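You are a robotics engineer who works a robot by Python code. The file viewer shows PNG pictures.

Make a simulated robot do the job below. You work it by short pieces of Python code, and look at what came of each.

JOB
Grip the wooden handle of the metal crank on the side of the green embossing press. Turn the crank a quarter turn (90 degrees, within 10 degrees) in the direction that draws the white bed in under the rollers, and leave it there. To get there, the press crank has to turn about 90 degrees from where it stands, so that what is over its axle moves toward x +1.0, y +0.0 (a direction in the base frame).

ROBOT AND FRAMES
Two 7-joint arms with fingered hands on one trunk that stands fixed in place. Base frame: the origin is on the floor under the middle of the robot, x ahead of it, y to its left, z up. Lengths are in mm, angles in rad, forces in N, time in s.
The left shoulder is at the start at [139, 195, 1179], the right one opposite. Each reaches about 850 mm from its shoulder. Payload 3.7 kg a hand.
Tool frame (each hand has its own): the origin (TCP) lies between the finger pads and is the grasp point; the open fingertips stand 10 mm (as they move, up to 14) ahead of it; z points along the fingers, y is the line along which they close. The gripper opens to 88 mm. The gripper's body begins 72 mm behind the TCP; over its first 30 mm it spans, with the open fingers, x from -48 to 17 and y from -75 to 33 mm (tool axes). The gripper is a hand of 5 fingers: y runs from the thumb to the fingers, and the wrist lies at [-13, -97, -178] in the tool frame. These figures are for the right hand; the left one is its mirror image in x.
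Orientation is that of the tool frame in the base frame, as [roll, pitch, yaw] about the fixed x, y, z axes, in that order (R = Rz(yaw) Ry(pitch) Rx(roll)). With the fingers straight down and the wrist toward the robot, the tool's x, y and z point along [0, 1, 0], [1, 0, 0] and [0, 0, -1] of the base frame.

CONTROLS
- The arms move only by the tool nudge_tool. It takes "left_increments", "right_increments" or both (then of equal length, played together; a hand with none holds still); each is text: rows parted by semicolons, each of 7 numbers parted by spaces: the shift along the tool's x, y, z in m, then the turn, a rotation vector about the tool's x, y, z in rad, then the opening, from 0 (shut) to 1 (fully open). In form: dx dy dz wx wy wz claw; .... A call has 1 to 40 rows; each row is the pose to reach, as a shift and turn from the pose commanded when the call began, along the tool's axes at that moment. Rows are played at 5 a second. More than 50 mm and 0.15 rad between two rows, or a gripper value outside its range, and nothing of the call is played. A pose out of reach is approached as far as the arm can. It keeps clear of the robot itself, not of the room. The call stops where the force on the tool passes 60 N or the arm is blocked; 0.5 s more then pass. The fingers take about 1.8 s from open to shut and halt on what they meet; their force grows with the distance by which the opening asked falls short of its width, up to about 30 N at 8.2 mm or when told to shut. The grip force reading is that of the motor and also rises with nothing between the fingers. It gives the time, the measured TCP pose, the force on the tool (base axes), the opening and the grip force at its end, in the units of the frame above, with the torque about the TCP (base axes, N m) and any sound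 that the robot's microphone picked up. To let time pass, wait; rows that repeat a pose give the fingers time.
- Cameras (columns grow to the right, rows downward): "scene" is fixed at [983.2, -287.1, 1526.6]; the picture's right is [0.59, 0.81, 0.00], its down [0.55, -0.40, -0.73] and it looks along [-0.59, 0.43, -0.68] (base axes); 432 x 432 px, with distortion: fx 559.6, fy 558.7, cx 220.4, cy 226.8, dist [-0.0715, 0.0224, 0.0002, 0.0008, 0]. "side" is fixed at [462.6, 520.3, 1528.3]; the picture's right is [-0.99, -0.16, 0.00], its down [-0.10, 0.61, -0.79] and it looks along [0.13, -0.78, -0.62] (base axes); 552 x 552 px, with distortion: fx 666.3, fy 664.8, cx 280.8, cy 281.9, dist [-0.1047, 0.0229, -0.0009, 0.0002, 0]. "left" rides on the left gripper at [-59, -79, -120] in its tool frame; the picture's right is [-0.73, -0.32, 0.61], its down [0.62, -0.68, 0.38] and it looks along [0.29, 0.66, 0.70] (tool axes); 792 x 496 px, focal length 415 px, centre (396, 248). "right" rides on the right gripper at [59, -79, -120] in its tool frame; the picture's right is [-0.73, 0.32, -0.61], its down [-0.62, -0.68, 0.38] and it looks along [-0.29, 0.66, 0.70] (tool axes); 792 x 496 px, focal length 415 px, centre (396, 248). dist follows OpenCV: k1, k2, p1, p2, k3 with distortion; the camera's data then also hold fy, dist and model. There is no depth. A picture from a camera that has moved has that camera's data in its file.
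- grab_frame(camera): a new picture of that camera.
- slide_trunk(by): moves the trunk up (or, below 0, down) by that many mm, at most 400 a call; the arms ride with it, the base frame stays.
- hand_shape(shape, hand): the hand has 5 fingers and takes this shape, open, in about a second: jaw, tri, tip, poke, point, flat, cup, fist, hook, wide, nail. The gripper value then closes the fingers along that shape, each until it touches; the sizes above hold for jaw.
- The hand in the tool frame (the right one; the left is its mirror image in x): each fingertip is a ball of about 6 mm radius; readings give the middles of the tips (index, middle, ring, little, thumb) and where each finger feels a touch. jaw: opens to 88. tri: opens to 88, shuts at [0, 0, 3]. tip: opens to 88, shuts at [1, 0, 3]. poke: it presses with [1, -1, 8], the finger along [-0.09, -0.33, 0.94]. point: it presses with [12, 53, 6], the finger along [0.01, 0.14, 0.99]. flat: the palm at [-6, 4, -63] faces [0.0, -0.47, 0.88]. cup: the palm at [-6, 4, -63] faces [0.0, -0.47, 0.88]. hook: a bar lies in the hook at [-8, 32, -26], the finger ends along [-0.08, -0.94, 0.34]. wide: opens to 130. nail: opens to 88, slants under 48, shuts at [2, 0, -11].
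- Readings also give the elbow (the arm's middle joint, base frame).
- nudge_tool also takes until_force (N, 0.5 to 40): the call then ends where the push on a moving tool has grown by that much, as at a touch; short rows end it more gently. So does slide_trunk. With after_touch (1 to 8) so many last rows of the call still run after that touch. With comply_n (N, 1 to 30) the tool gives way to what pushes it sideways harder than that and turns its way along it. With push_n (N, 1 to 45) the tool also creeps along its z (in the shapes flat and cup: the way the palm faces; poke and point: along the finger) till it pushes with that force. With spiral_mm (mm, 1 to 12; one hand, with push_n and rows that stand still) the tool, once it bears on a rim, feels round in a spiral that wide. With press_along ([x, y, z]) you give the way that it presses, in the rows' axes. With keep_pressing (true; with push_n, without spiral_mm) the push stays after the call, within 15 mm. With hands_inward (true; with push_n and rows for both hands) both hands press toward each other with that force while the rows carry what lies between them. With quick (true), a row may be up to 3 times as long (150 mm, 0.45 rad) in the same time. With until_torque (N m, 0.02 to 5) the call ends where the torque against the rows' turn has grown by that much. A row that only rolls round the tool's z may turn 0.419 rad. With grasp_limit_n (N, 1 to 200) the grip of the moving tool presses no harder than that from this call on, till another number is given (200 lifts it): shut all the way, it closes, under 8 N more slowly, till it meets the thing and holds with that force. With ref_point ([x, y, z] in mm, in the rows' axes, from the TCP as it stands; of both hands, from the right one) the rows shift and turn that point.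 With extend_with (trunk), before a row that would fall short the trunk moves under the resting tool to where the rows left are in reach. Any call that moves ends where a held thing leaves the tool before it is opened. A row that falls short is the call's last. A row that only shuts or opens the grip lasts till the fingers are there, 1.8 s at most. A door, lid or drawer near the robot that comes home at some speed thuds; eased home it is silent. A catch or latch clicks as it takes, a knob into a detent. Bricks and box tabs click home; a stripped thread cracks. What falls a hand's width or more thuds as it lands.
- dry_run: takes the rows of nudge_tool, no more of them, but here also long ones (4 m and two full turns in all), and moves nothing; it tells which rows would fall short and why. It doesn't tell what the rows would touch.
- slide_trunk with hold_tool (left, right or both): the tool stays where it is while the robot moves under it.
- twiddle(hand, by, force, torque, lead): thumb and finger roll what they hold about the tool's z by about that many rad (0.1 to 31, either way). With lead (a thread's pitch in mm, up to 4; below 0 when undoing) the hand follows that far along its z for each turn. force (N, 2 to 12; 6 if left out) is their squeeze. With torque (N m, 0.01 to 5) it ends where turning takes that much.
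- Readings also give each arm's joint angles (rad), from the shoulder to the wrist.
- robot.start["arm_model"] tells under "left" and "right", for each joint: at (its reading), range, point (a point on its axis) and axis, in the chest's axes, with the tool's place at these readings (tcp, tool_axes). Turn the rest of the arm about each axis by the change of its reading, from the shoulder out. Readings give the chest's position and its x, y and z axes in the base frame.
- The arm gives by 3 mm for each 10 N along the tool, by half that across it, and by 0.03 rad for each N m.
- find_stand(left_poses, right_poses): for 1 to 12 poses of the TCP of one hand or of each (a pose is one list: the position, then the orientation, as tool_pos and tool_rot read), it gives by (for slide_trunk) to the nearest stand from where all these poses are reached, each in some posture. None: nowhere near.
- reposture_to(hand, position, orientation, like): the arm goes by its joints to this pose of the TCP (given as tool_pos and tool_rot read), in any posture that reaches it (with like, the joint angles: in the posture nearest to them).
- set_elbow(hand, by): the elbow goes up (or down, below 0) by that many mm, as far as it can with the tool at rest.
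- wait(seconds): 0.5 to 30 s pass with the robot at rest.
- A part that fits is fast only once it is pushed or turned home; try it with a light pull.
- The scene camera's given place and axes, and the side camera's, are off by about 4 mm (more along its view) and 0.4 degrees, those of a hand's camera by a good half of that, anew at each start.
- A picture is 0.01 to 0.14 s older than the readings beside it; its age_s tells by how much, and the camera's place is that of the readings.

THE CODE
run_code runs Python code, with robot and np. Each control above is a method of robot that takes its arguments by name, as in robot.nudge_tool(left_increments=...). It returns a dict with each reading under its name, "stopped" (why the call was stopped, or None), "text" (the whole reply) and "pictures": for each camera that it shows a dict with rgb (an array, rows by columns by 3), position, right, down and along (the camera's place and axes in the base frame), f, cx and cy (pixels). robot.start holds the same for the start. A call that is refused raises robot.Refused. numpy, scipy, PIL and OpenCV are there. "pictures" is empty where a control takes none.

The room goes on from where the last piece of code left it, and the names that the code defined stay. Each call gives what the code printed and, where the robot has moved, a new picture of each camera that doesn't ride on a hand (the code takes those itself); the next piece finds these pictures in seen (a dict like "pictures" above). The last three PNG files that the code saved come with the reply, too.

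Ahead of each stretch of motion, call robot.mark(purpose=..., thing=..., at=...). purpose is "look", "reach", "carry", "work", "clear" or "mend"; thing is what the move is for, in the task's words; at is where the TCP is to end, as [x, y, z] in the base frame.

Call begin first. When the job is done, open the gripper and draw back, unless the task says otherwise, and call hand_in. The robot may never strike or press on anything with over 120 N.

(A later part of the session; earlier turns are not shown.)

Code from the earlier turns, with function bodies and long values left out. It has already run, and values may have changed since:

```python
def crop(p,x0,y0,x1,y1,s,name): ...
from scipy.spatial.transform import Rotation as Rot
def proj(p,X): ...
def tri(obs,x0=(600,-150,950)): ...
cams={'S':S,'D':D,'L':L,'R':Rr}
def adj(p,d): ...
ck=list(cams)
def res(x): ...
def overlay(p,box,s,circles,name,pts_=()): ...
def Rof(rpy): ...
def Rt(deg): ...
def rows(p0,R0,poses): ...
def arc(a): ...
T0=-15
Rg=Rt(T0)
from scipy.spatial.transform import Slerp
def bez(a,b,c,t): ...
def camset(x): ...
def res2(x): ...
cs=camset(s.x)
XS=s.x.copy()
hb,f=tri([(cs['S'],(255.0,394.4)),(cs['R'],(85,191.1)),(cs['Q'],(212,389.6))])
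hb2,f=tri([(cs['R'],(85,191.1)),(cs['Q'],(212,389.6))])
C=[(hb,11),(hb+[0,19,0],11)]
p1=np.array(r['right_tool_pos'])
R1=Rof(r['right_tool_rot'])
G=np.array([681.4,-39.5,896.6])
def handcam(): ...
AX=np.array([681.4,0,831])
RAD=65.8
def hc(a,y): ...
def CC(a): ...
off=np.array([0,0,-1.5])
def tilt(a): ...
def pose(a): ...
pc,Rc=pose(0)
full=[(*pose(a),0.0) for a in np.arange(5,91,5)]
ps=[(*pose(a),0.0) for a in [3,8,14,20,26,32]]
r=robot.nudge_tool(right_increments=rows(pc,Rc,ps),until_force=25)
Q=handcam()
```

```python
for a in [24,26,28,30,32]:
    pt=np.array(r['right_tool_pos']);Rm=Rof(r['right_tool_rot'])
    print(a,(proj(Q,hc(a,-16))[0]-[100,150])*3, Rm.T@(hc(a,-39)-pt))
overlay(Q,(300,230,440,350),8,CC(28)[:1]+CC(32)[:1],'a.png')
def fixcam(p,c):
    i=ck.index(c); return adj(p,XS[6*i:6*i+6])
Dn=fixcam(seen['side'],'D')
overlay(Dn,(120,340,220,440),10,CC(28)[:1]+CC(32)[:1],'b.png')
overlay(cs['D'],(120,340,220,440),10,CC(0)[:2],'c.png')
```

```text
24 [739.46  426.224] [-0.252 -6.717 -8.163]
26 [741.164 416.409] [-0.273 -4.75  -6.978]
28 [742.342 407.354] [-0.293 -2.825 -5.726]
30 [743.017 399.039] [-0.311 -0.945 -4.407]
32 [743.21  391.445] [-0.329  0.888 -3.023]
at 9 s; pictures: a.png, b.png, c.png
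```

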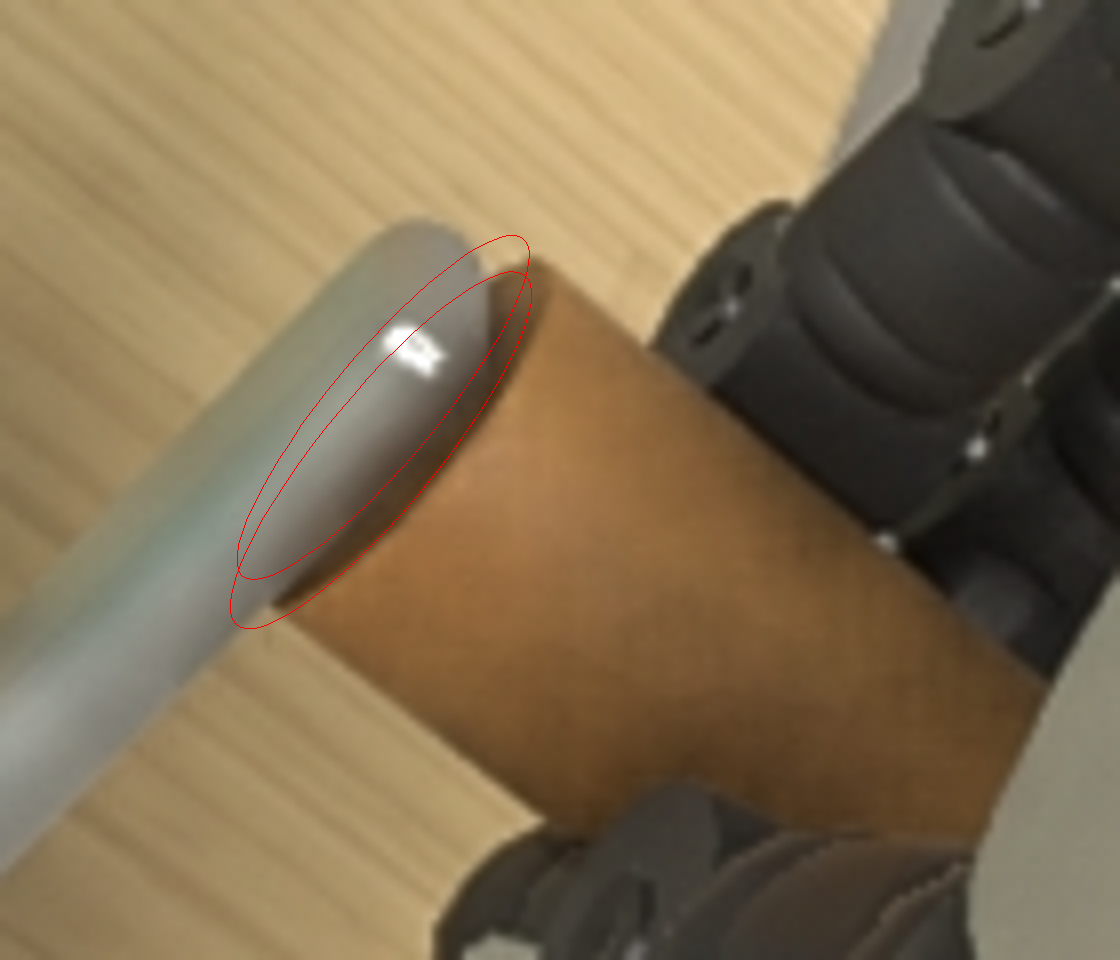

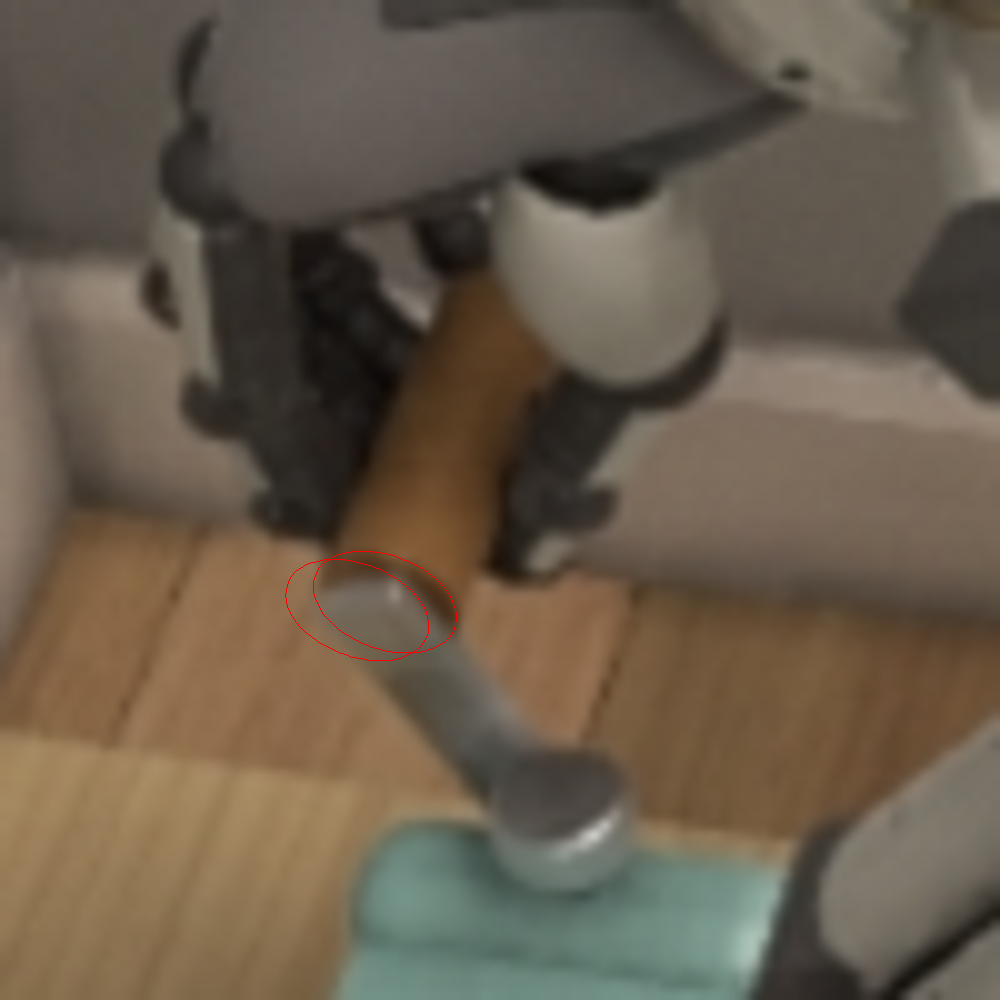

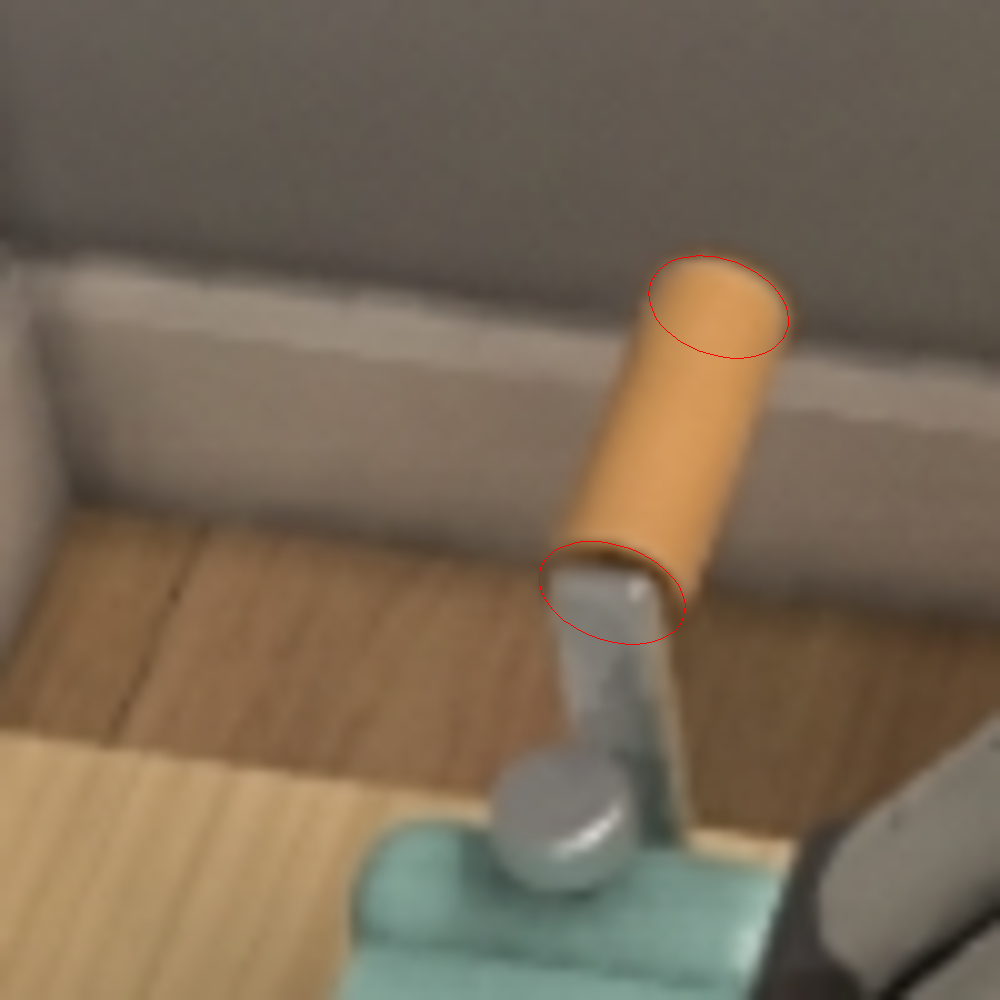

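```python
pm=np.array(r['right_tool_pos']);Rm=Rof(r['right_tool_rot'])
a0=28.7; t0=tilt(32); Rc=Rt(t0)
off=Rc.T@(hc(a0,pm[1])-pm); print(off)
def pose2(a):
    R=Rt(t0+(5-t0)*(a-a0)/(91-a0)); return hc(a,pm[1])-R@off,R
ps=[(*pose2(a),0.0) for a in [32,37,43,49,55,61,67,73,79,84,88,91]]
txt=rows(pm,Rc,ps)
d=robot.dry_run(right_increments=txt); print(d['text'])
if 'every row is in reach' in d['text']:
    robot.mark(purpose='work',thing='crank of the embossing press',at=pose2(91)[0].round().tolist())
    r=robot.nudge_tool(right_increments=txt,until_force=25); print(r['text']); print(pose2(91)[0])
    Q=handcam(); overlay(Q,(100,150,550,496),3,CC(90),'a.png')
    Dn=fixcam(robot.grab_frame(camera='side')['pictures']['side'],'D')
    overlay(Dn,(90,360,210,460),9,CC(80)[:1]+CC(90)[:1]+CC(100)[:1],'b.png')
    Sn=fixcam(robot.grab_frame(camera='scene')['pictures']['scene'],'S')
    overlay(Sn,(200,330,320,432),9,CC(90),'c.png')
```

```text
[ 0.    -2.152 -5.275]
every row is in reach
right fingertips at the last pose, as now bent (base frame): [[755.0, -33.0, 824.0], [756.0, -48.0, 825.0], [758.0, -61.0, 827.0], [756.0, -75.0, 837.0], [736.0, -37.0, 826.0]]
clock: 12.2
left_tool_pos: [507.3, 233.0, 1133.0]
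left_tool_rot: [3.141, 0.002, 1.569]
left_force: [-1.1, -0.1, -0.5]
left_wrist_torque: [0.01, 0.0, 0.03]
left_grip_width: 87.7
left_gripper_force: 0.1
left_shape: jaw
left_fingertips: [[-4.9, 48.6, 2.5], [9.1, 49.8, 3.8], [22.8, 50.1, -0.2], [36.8, 48.1, -15.9], [0.0, -49.7, 0.8]]
left_joint angles: [1.349, 0.939, -0.405, 2.339, 1.178, -2.009, 0.934]
left_elbow: [330.9, 458.0, 1098.7]
right_tool_pos: [744.0, -40.1, 825.2]
right_tool_rot: [-3.058, 0.003, 1.575]
right_force: [-14.4, -5.1, -0.4]
right_wrist_torque: [0.03, -0.18, 0.03]
right_grip_width: 7.4
right_gripper_force: 30.0
right_shape: jaw
right_fingertips: [[7.0, 0.4, 1.0], [-9.6, 0.0, -1.0], [-23.1, 4.0, -1.6], [-34.5, 9.2, -11.7], [1.3, -6.4, -0.9]]
right_touch: [[10.0, 6.5, -13.2], -, -, [-33.3, 6.2, -12.8], [1.2, -8.7, -10.4]]
right_joint angles: [1.44, 0.283, -1.342, 1.152, -2.443, 1.134, -2.189]
right_elbow: [440.4, -259.5, 1046.1]
right joints allow a turn about the tool's z of: [1.047, -0.524]
trunk travel left (down, up): [-200.0, 215.0]
chest position: [118.4, -0.6, 1185.2]
chest axes: [[0.9545, 0.0001, -0.2983], [0.0, 1.0, 0.0004], [0.2983, -0.0004, 0.9545]]
[748.874 -38.7   824.409]
at 12 s; pictures: scene, side, a.png, b.png, c.png
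```

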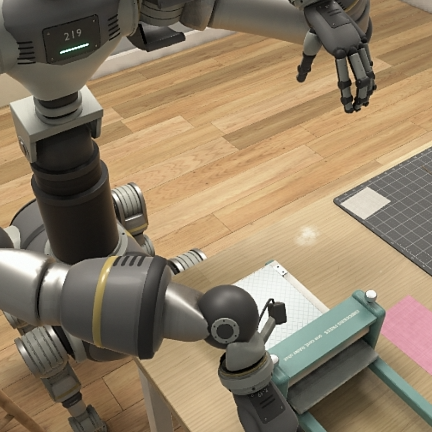

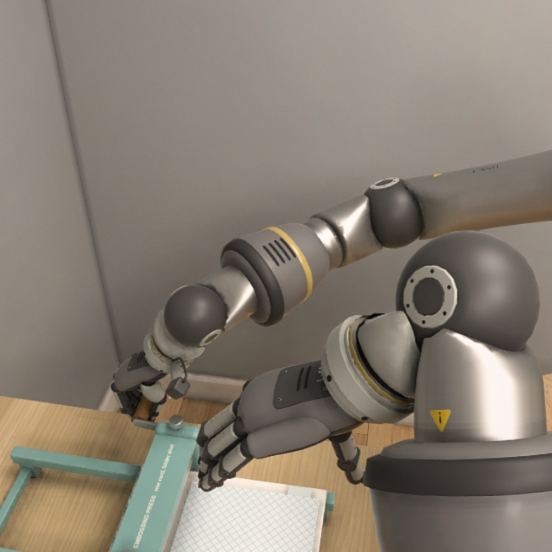

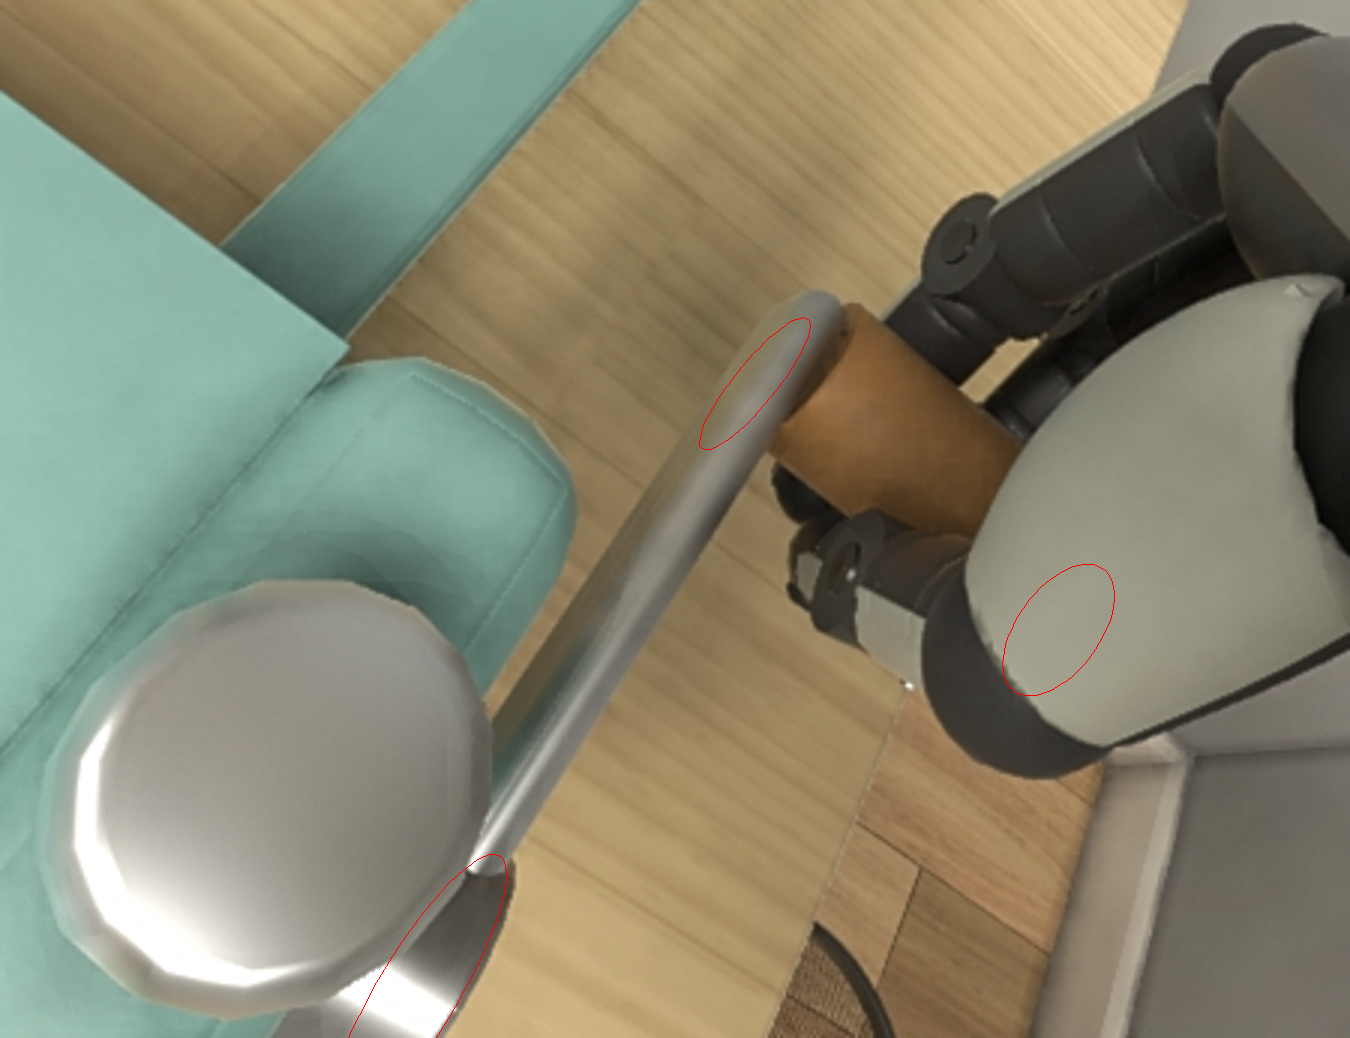

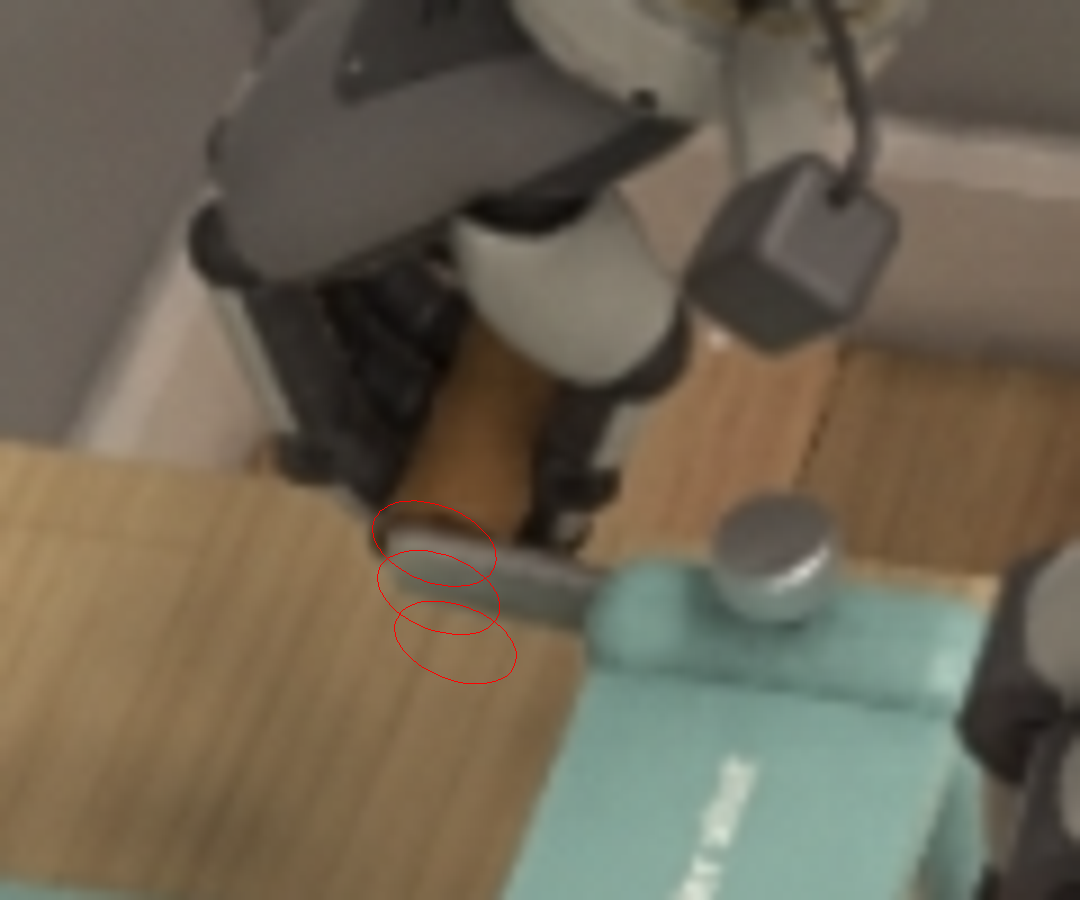

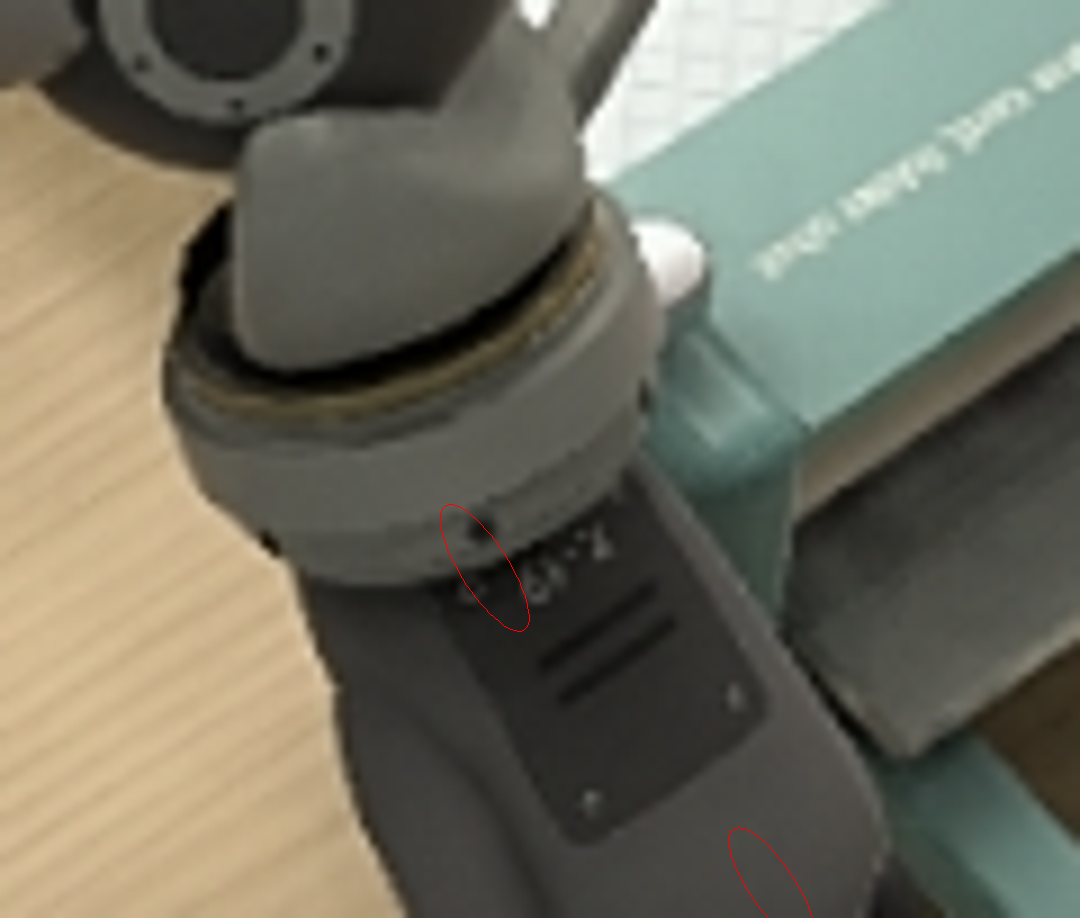

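```python
pt=np.array(r['right_tool_pos']);Rm=Rof(r['right_tool_rot'])
for a in [78,80,82,84,86]:
    print(a,(proj(Q,hc(a,-16.5))[0]-[100,150])*3, Rm.T@(hc(a,-39)-pt))
print(Q['position'])
overlay(Q,(310,220,450,340),8,[(hc(a,-16.5),9.5) for a in (80,85)],'a.png')
overlay(Dn,(115,400,175,445),18,[(hc(a,-16.5),9.5) for a in (82,)],'b.png',[hc(a,-10) for a in (78,82,86,90)])
```

```text
78 [816.241 360.897] [  1.034   0.134 -19.563]
80 [806.711 363.777] [  1.039   0.759 -17.353]
82 [797.081 367.145] [  1.044   1.306 -15.123]
84 [787.358 370.981] [  1.05    1.775 -12.874]
86 [777.551 375.263] [  1.056   2.166 -10.611]
[674.821  20.369 950.347]
at 12 s; pictures: a.png, b.png
```

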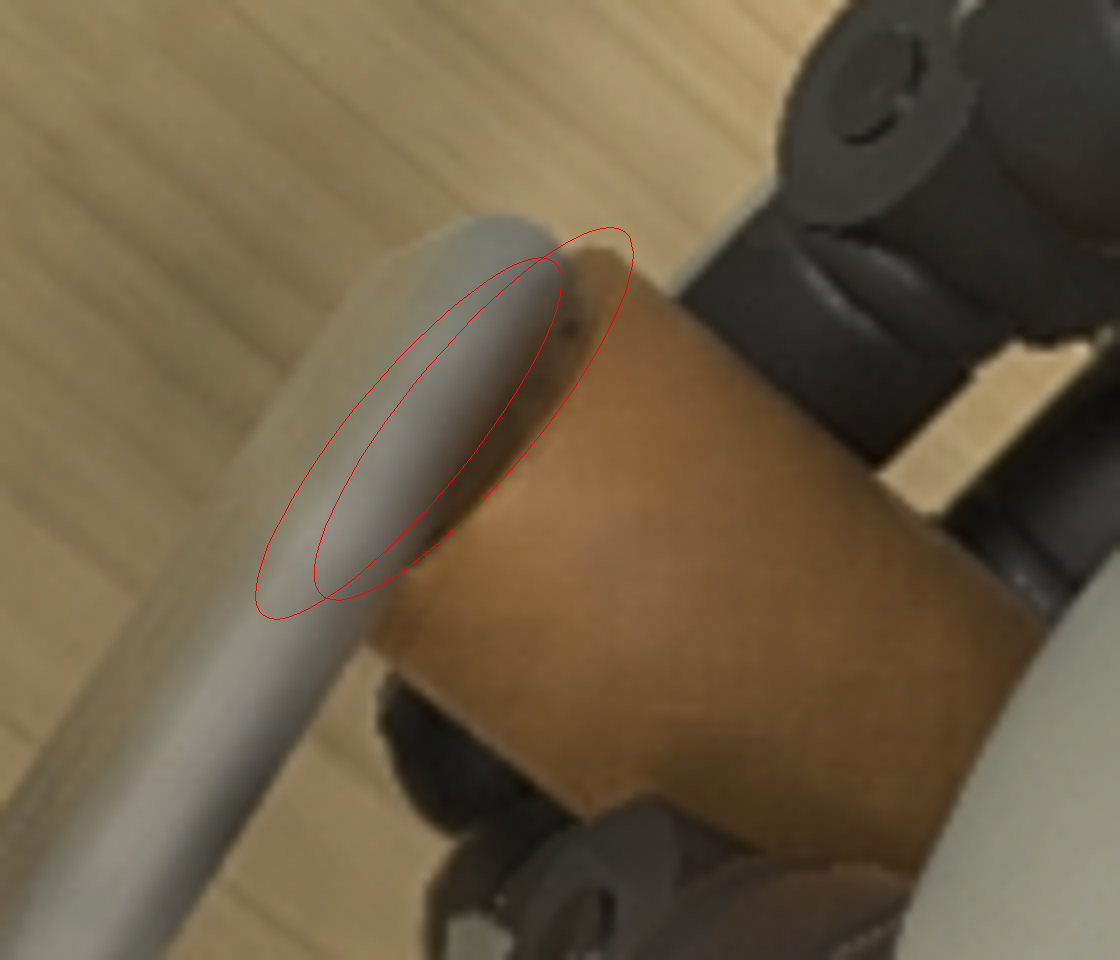

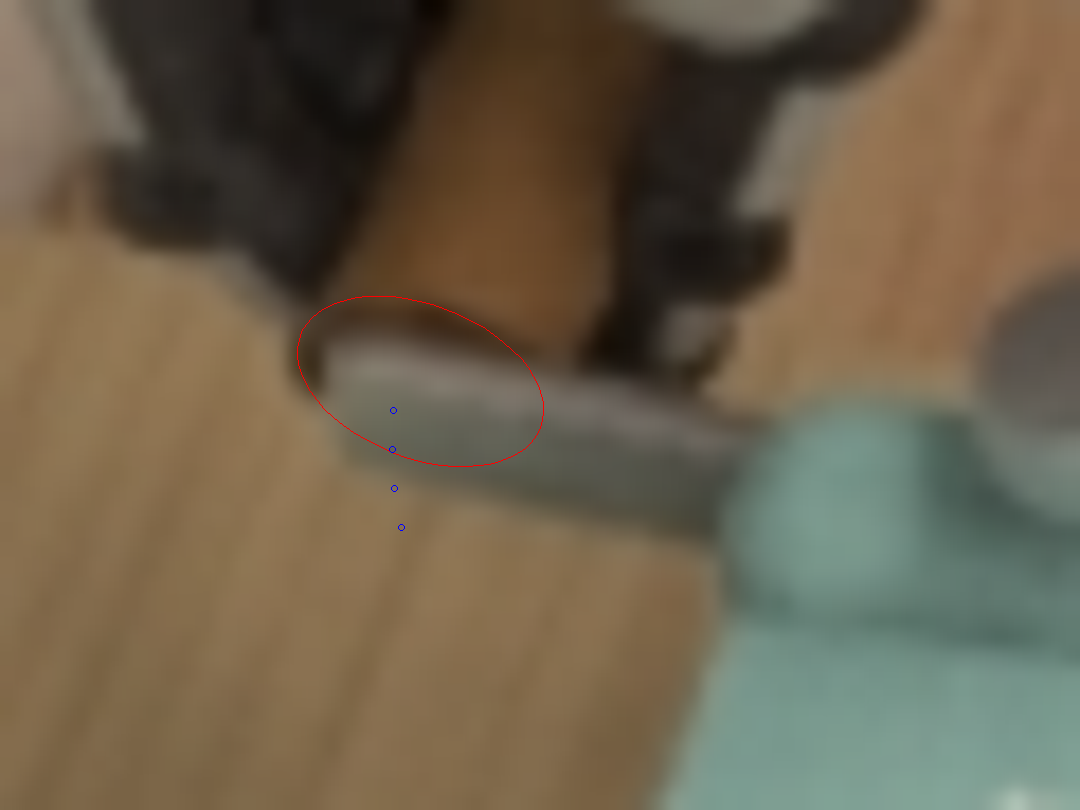

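```python
pcm,Rcm=pose2(91)
dl=np.array([-2.5,0,-11.5])
ps=[(pcm+dl*f,Rcm,0.0) for f in (0.25,0.55,0.85,1)]
robot.mark(purpose='work',thing='crank of the embossing press',at=(pt+[0,0,-11.5]).round().tolist())
r=robot.nudge_tool(right_increments=rows(pcm,Rcm,ps),until_force=25); print(r['text'])
Q=handcam(); overlay(Q,(300,210,460,350),7,[(hc(a,-16.5),9.5) for a in (85,90)],'a.png')
Dn=fixcam(robot.grab_frame(camera='side')['pictures']['side'],'D')
overlay(Dn,(115,395,185,450),16,[(hc(a,-16.5),9.5) for a in (90,)],'b.png',[hc(a,-10) for a in (78,82,86,90)])
pt=np.array(r['right_tool_pos']);Rm=Rof(r['right_tool_rot'])
for a in [84,86,88,90,92]: print(a, Rm.T@(hc(a,-39)-pt))
```

```text
clock: 13.5
left_tool_pos: [507.8, 233.3, 1132.8]
left_tool_rot: [3.141, 0.002, 1.569]
left_force: [0.3, 0.8, 0.1]
left_wrist_torque: [0.01, -0.01, 0.02]
left_grip_width: 87.7
left_gripper_force: 0.1
left_shape: jaw
left_fingertips: [[-4.9, 48.6, 2.5], [9.1, 49.8, 3.8], [22.8, 50.1, -0.2], [36.8, 48.1, -15.9], [0.0, -49.7, 0.8]]
left_joint angles: [1.349, 0.939, -0.405, 2.339, 1.178, -2.009, 0.934]
left_elbow: [330.9, 458.0, 1098.7]
right_tool_pos: [742.9, -37.7, 815.9]
right_tool_rot: [-3.059, 0.002, 1.579]
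right_force: [-8.8, -2.6, 0.8]
right_wrist_torque: [0.06, -0.09, 0.07]
right_grip_width: 4.4
right_gripper_force: 30.1
right_shape: jaw
right_fingertips: [[5.0, 3.2, 1.7], [-7.6, -0.7, -0.5], [-23.1, 4.0, -1.6], [-34.5, 9.2, -11.7], [1.6, -4.0, -0.1]]
right_touch: [[6.1, 8.6, -16.0], -, -, [-32.9, 5.6, -14.2], [1.2, -9.2, -17.3]]
right_joint angles: [1.428, 0.279, -1.349, 1.141, -2.454, 1.114, -2.183]
right_elbow: [435.7, -260.9, 1043.2]
right joints allow a turn about the tool's z of: [1.047, -0.524]
trunk travel left (down, up): [-200.0, 215.0]
chest position: [118.8, -0.2, 1185.2]
chest axes: [[0.9543, 0.0001, -0.2987], [0.0, 1.0, 0.0001], [0.2987, -0.0001, 0.9543]]
84 [ -1.376   2.102 -22.224]
86 [ -1.373   2.491 -19.961]
88 [ -1.37    2.8   -17.685]
90 [ -1.365   3.029 -15.4  ]
92 [ -1.361   3.179 -13.108]
at 14 s; pictures: scene, side, a.png, b.png
```

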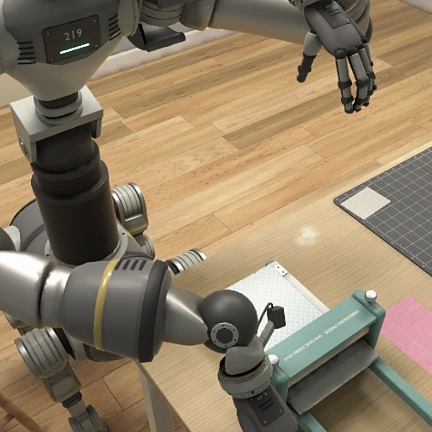

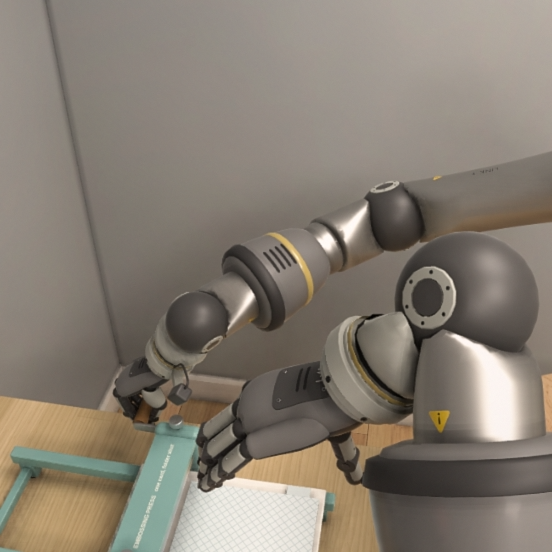

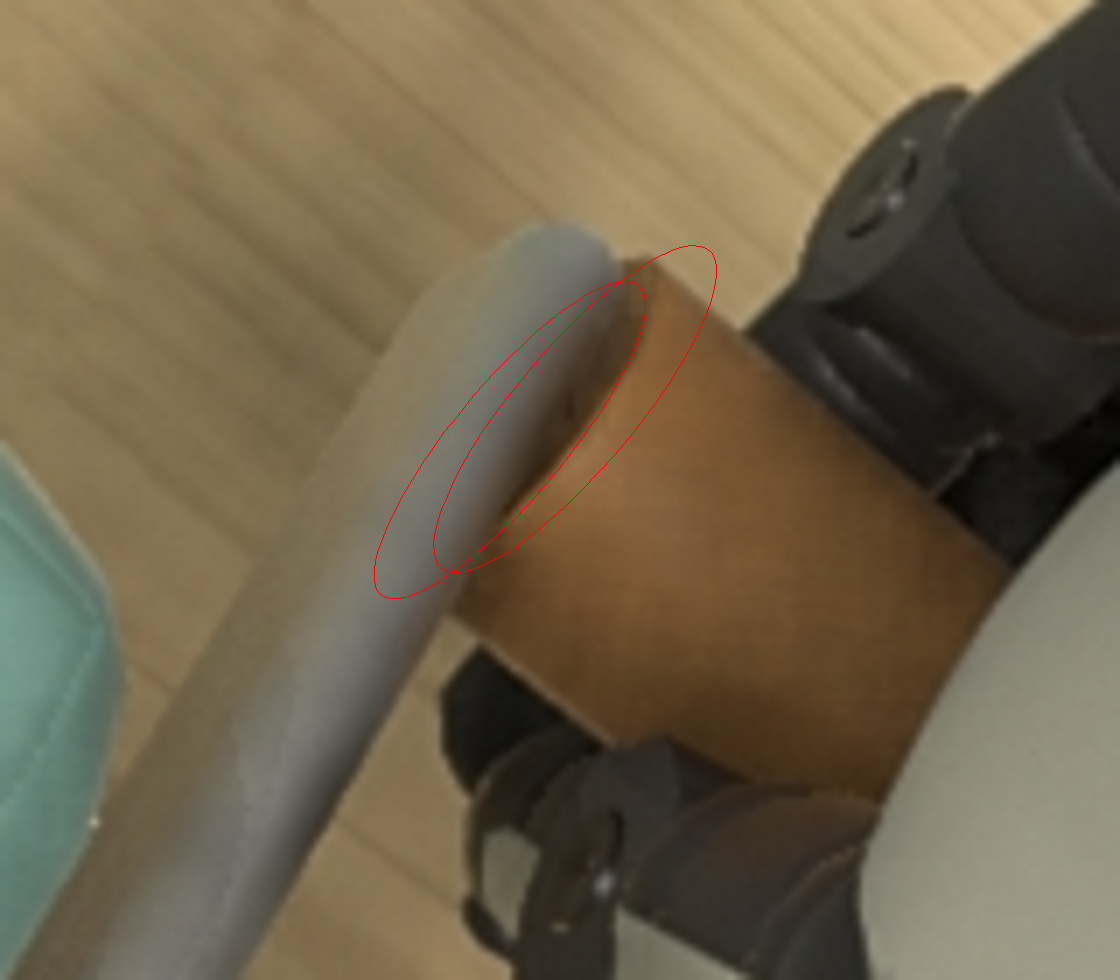

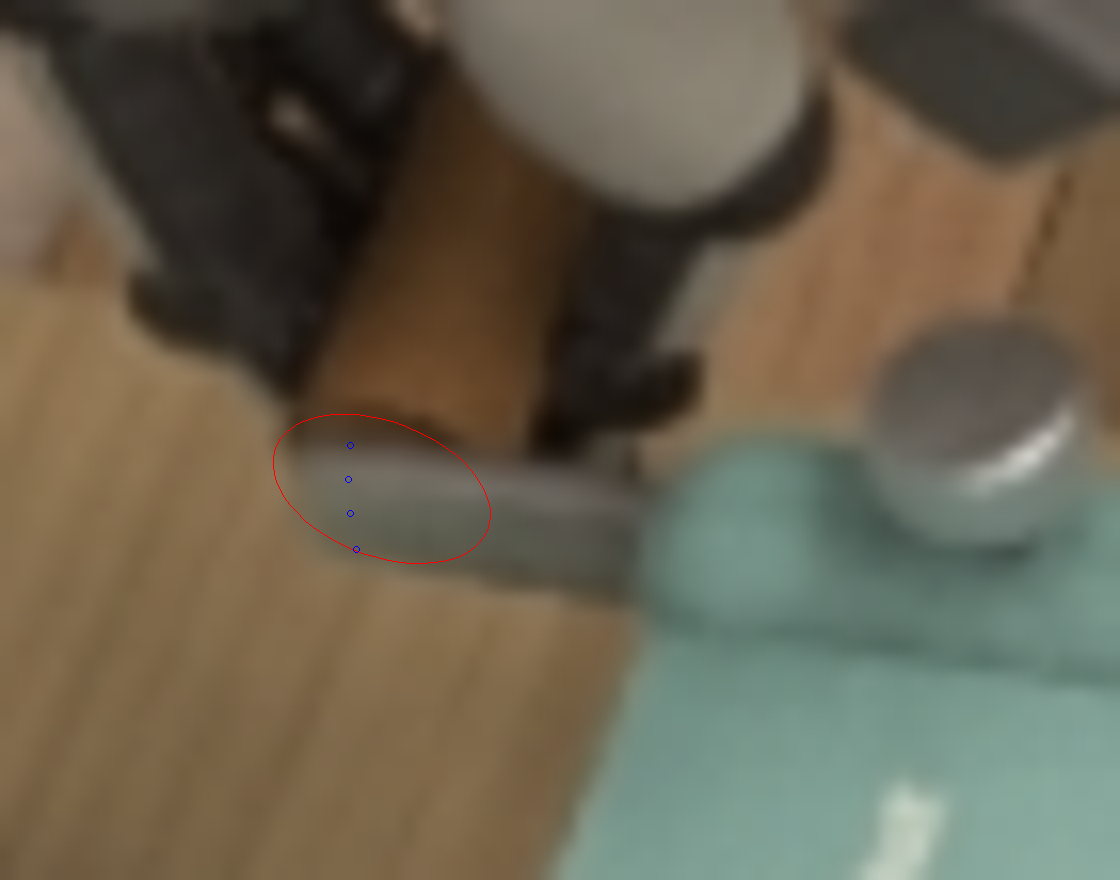

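```python
pcm=pcm+dl
end=np.array([680,-85,990.]); Rend=Rt(0)
robot.mark(purpose='clear',thing='wooden handle of the crank',at=end.tolist())
ps=[(pcm,Rcm,0.55)]
sl=Slerp([0,1],Rot.from_matrix([Rcm,Rend]))
c1=pcm+[2,0,90]; c2=pcm+[-5,-5,140]
N=11
for i in range(1,N+1):
    u=i/N;t=u*u*(3-2*u)
    p=(1-t)**3*pcm+3*t*(1-t)**2*c1+3*t*t*(1-t)*c2+t**3*end
    ps.append((p,sl(t).as_matrix(),0.55+0.45*max(0,(t-0.2)/0.8)))
txt=rows(pcm,Rcm,ps)
d=robot.dry_run(right_increments=txt); print(d['text'])
if 'every row is in reach' in d['text']:
    r=robot.nudge_tool(right_increments=txt); print(r['text'])
    Q=handcam(); overlay(Q,(0,150,450,496),3,CC(90),'a.png')
    Dn=fixcam(robot.grab_frame(camera='side')['pictures']['side'],'D')
    overlay(Dn,(110,370,200,450),12,CC(90)[:2],'b.png')
    Sn=fixcam(robot.grab_frame(camera='scene')['pictures']['scene'],'S')
    overlay(Sn,(220,340,320,432),10,CC(90),'c.png')
```

```text
every row is in reach
right fingertips at the last pose, as now bent (base frame): [[682.0, -79.0, 991.0], [679.0, -92.0, 994.0], [684.0, -107.0, 995.0], [689.0, -119.0, 1005.0], [676.0, -83.0, 994.0]]
clock: 19.1
left_tool_pos: [507.5, 233.3, 1132.1]
left_tool_rot: [3.141, 0.002, 1.569]
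left_force: [0.2, -0.5, 0.7]
left_wrist_torque: [-0.04, -0.01, -0.01]
left_grip_width: 87.7
left_gripper_force: 0.0
left_shape: jaw
left_fingertips: [[-4.9, 48.6, 2.5], [9.1, 49.8, 3.8], [22.8, 50.1, -0.2], [36.8, 48.1, -15.9], [0.0, -49.7, 0.8]]
left_joint angles: [1.351, 0.939, -0.405, 2.339, 1.18, -2.011, 0.934]
left_elbow: [329.2, 455.6, 1101.7]
right_tool_pos: [679.5, -85.1, 994.3]
right_tool_rot: [-3.138, 0.004, 1.572]
right_force: [-0.3, 0.0, -0.1]
right_wrist_torque: [0.0, 0.02, -0.03]
right_grip_width: 87.9
right_gripper_force: 0.1
right_shape: jaw
right_fingertips: [[5.1, 48.9, 2.7], [-9.8, 48.3, 4.1], [-23.2, 49.0, 1.1], [-35.5, 48.2, -16.4], [0.2, -49.6, 0.9]]
right_joint angles: [1.604, 0.583, -1.234, 1.759, -2.335, 1.491, -2.07]
right_elbow: [425.3, -354.8, 1108.7]
right joints allow a turn about the tool's z of: [2.443, -0.698]
trunk travel left (down, up): [-200.0, 215.0]
chest position: [119.2, -0.2, 1185.0]
chest axes: [[0.9538, 0.0, -0.3005], [0.0, 1.0, 0.0], [0.3005, 0.0, 0.9538]]
at 19 s; pictures: scene, side, a.png, b.png, c.png
```

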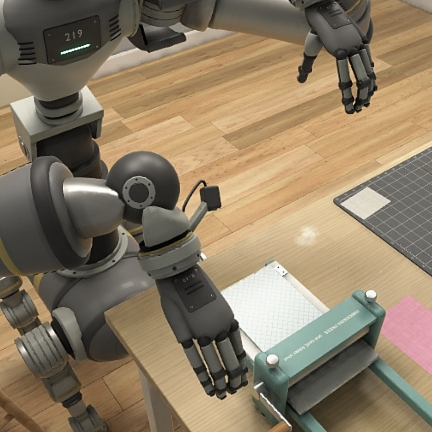

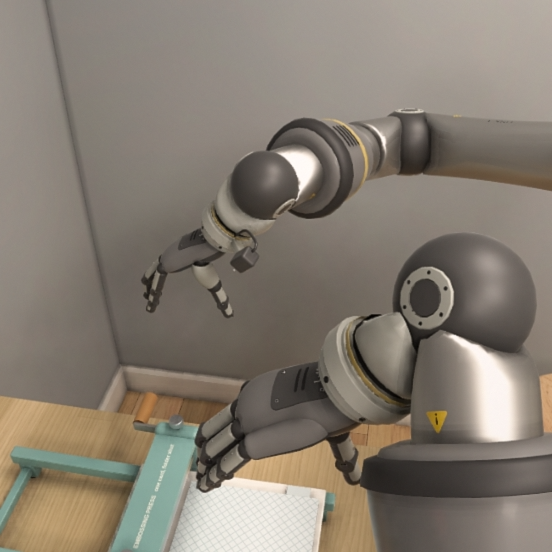

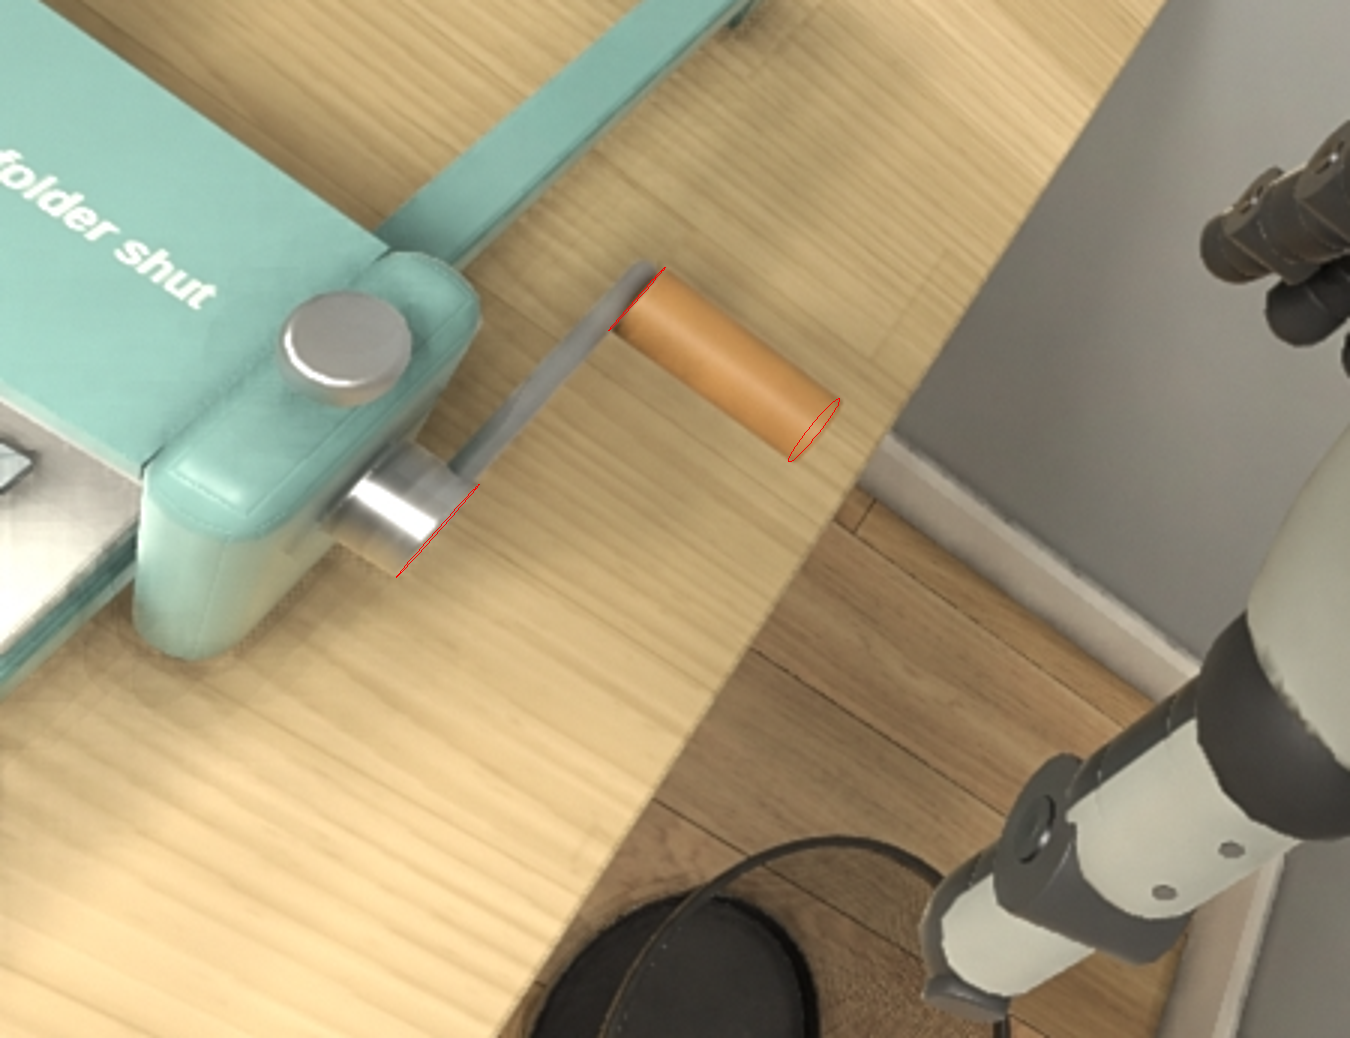

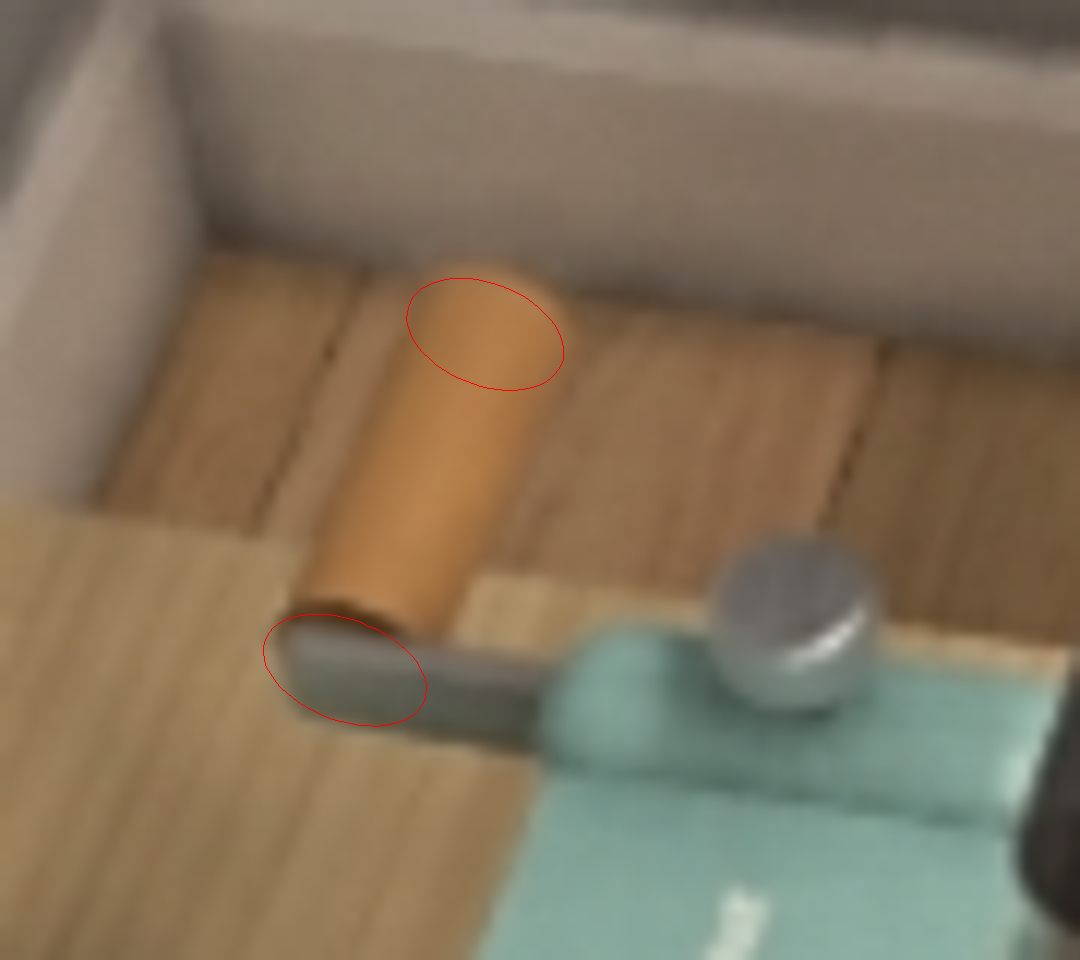

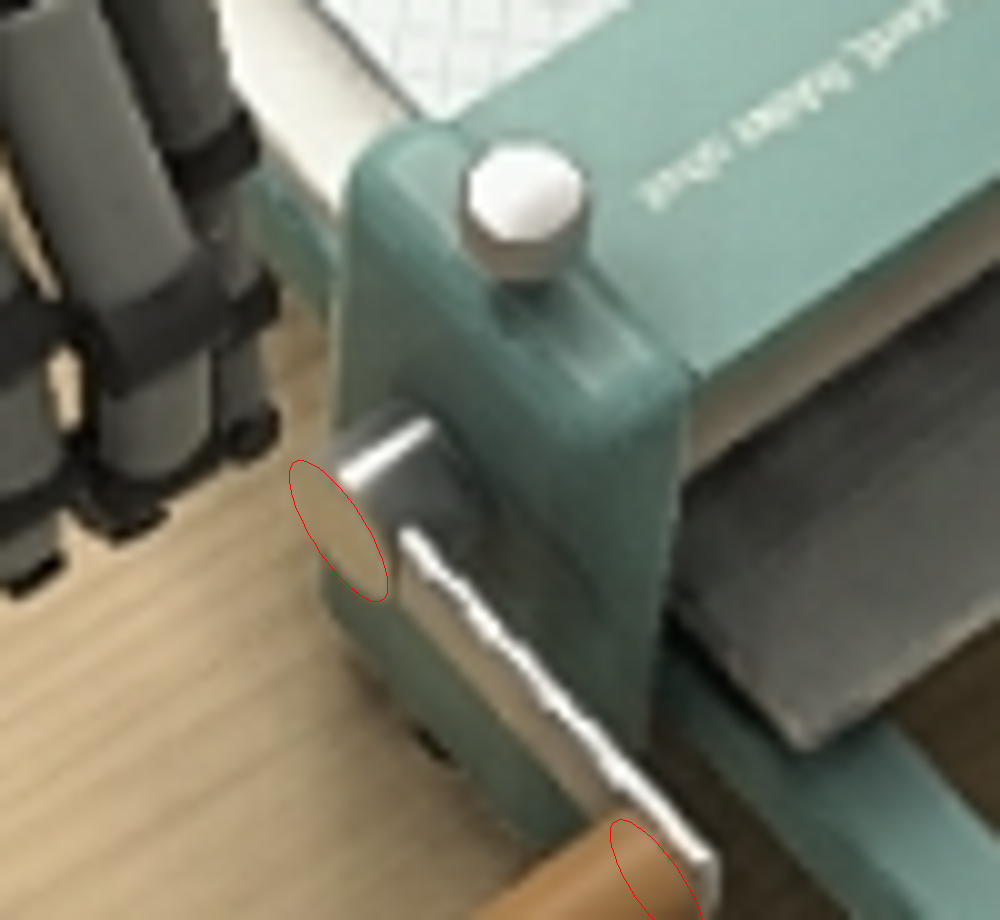

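Request:
hand_in()

```text
Handed in.
```

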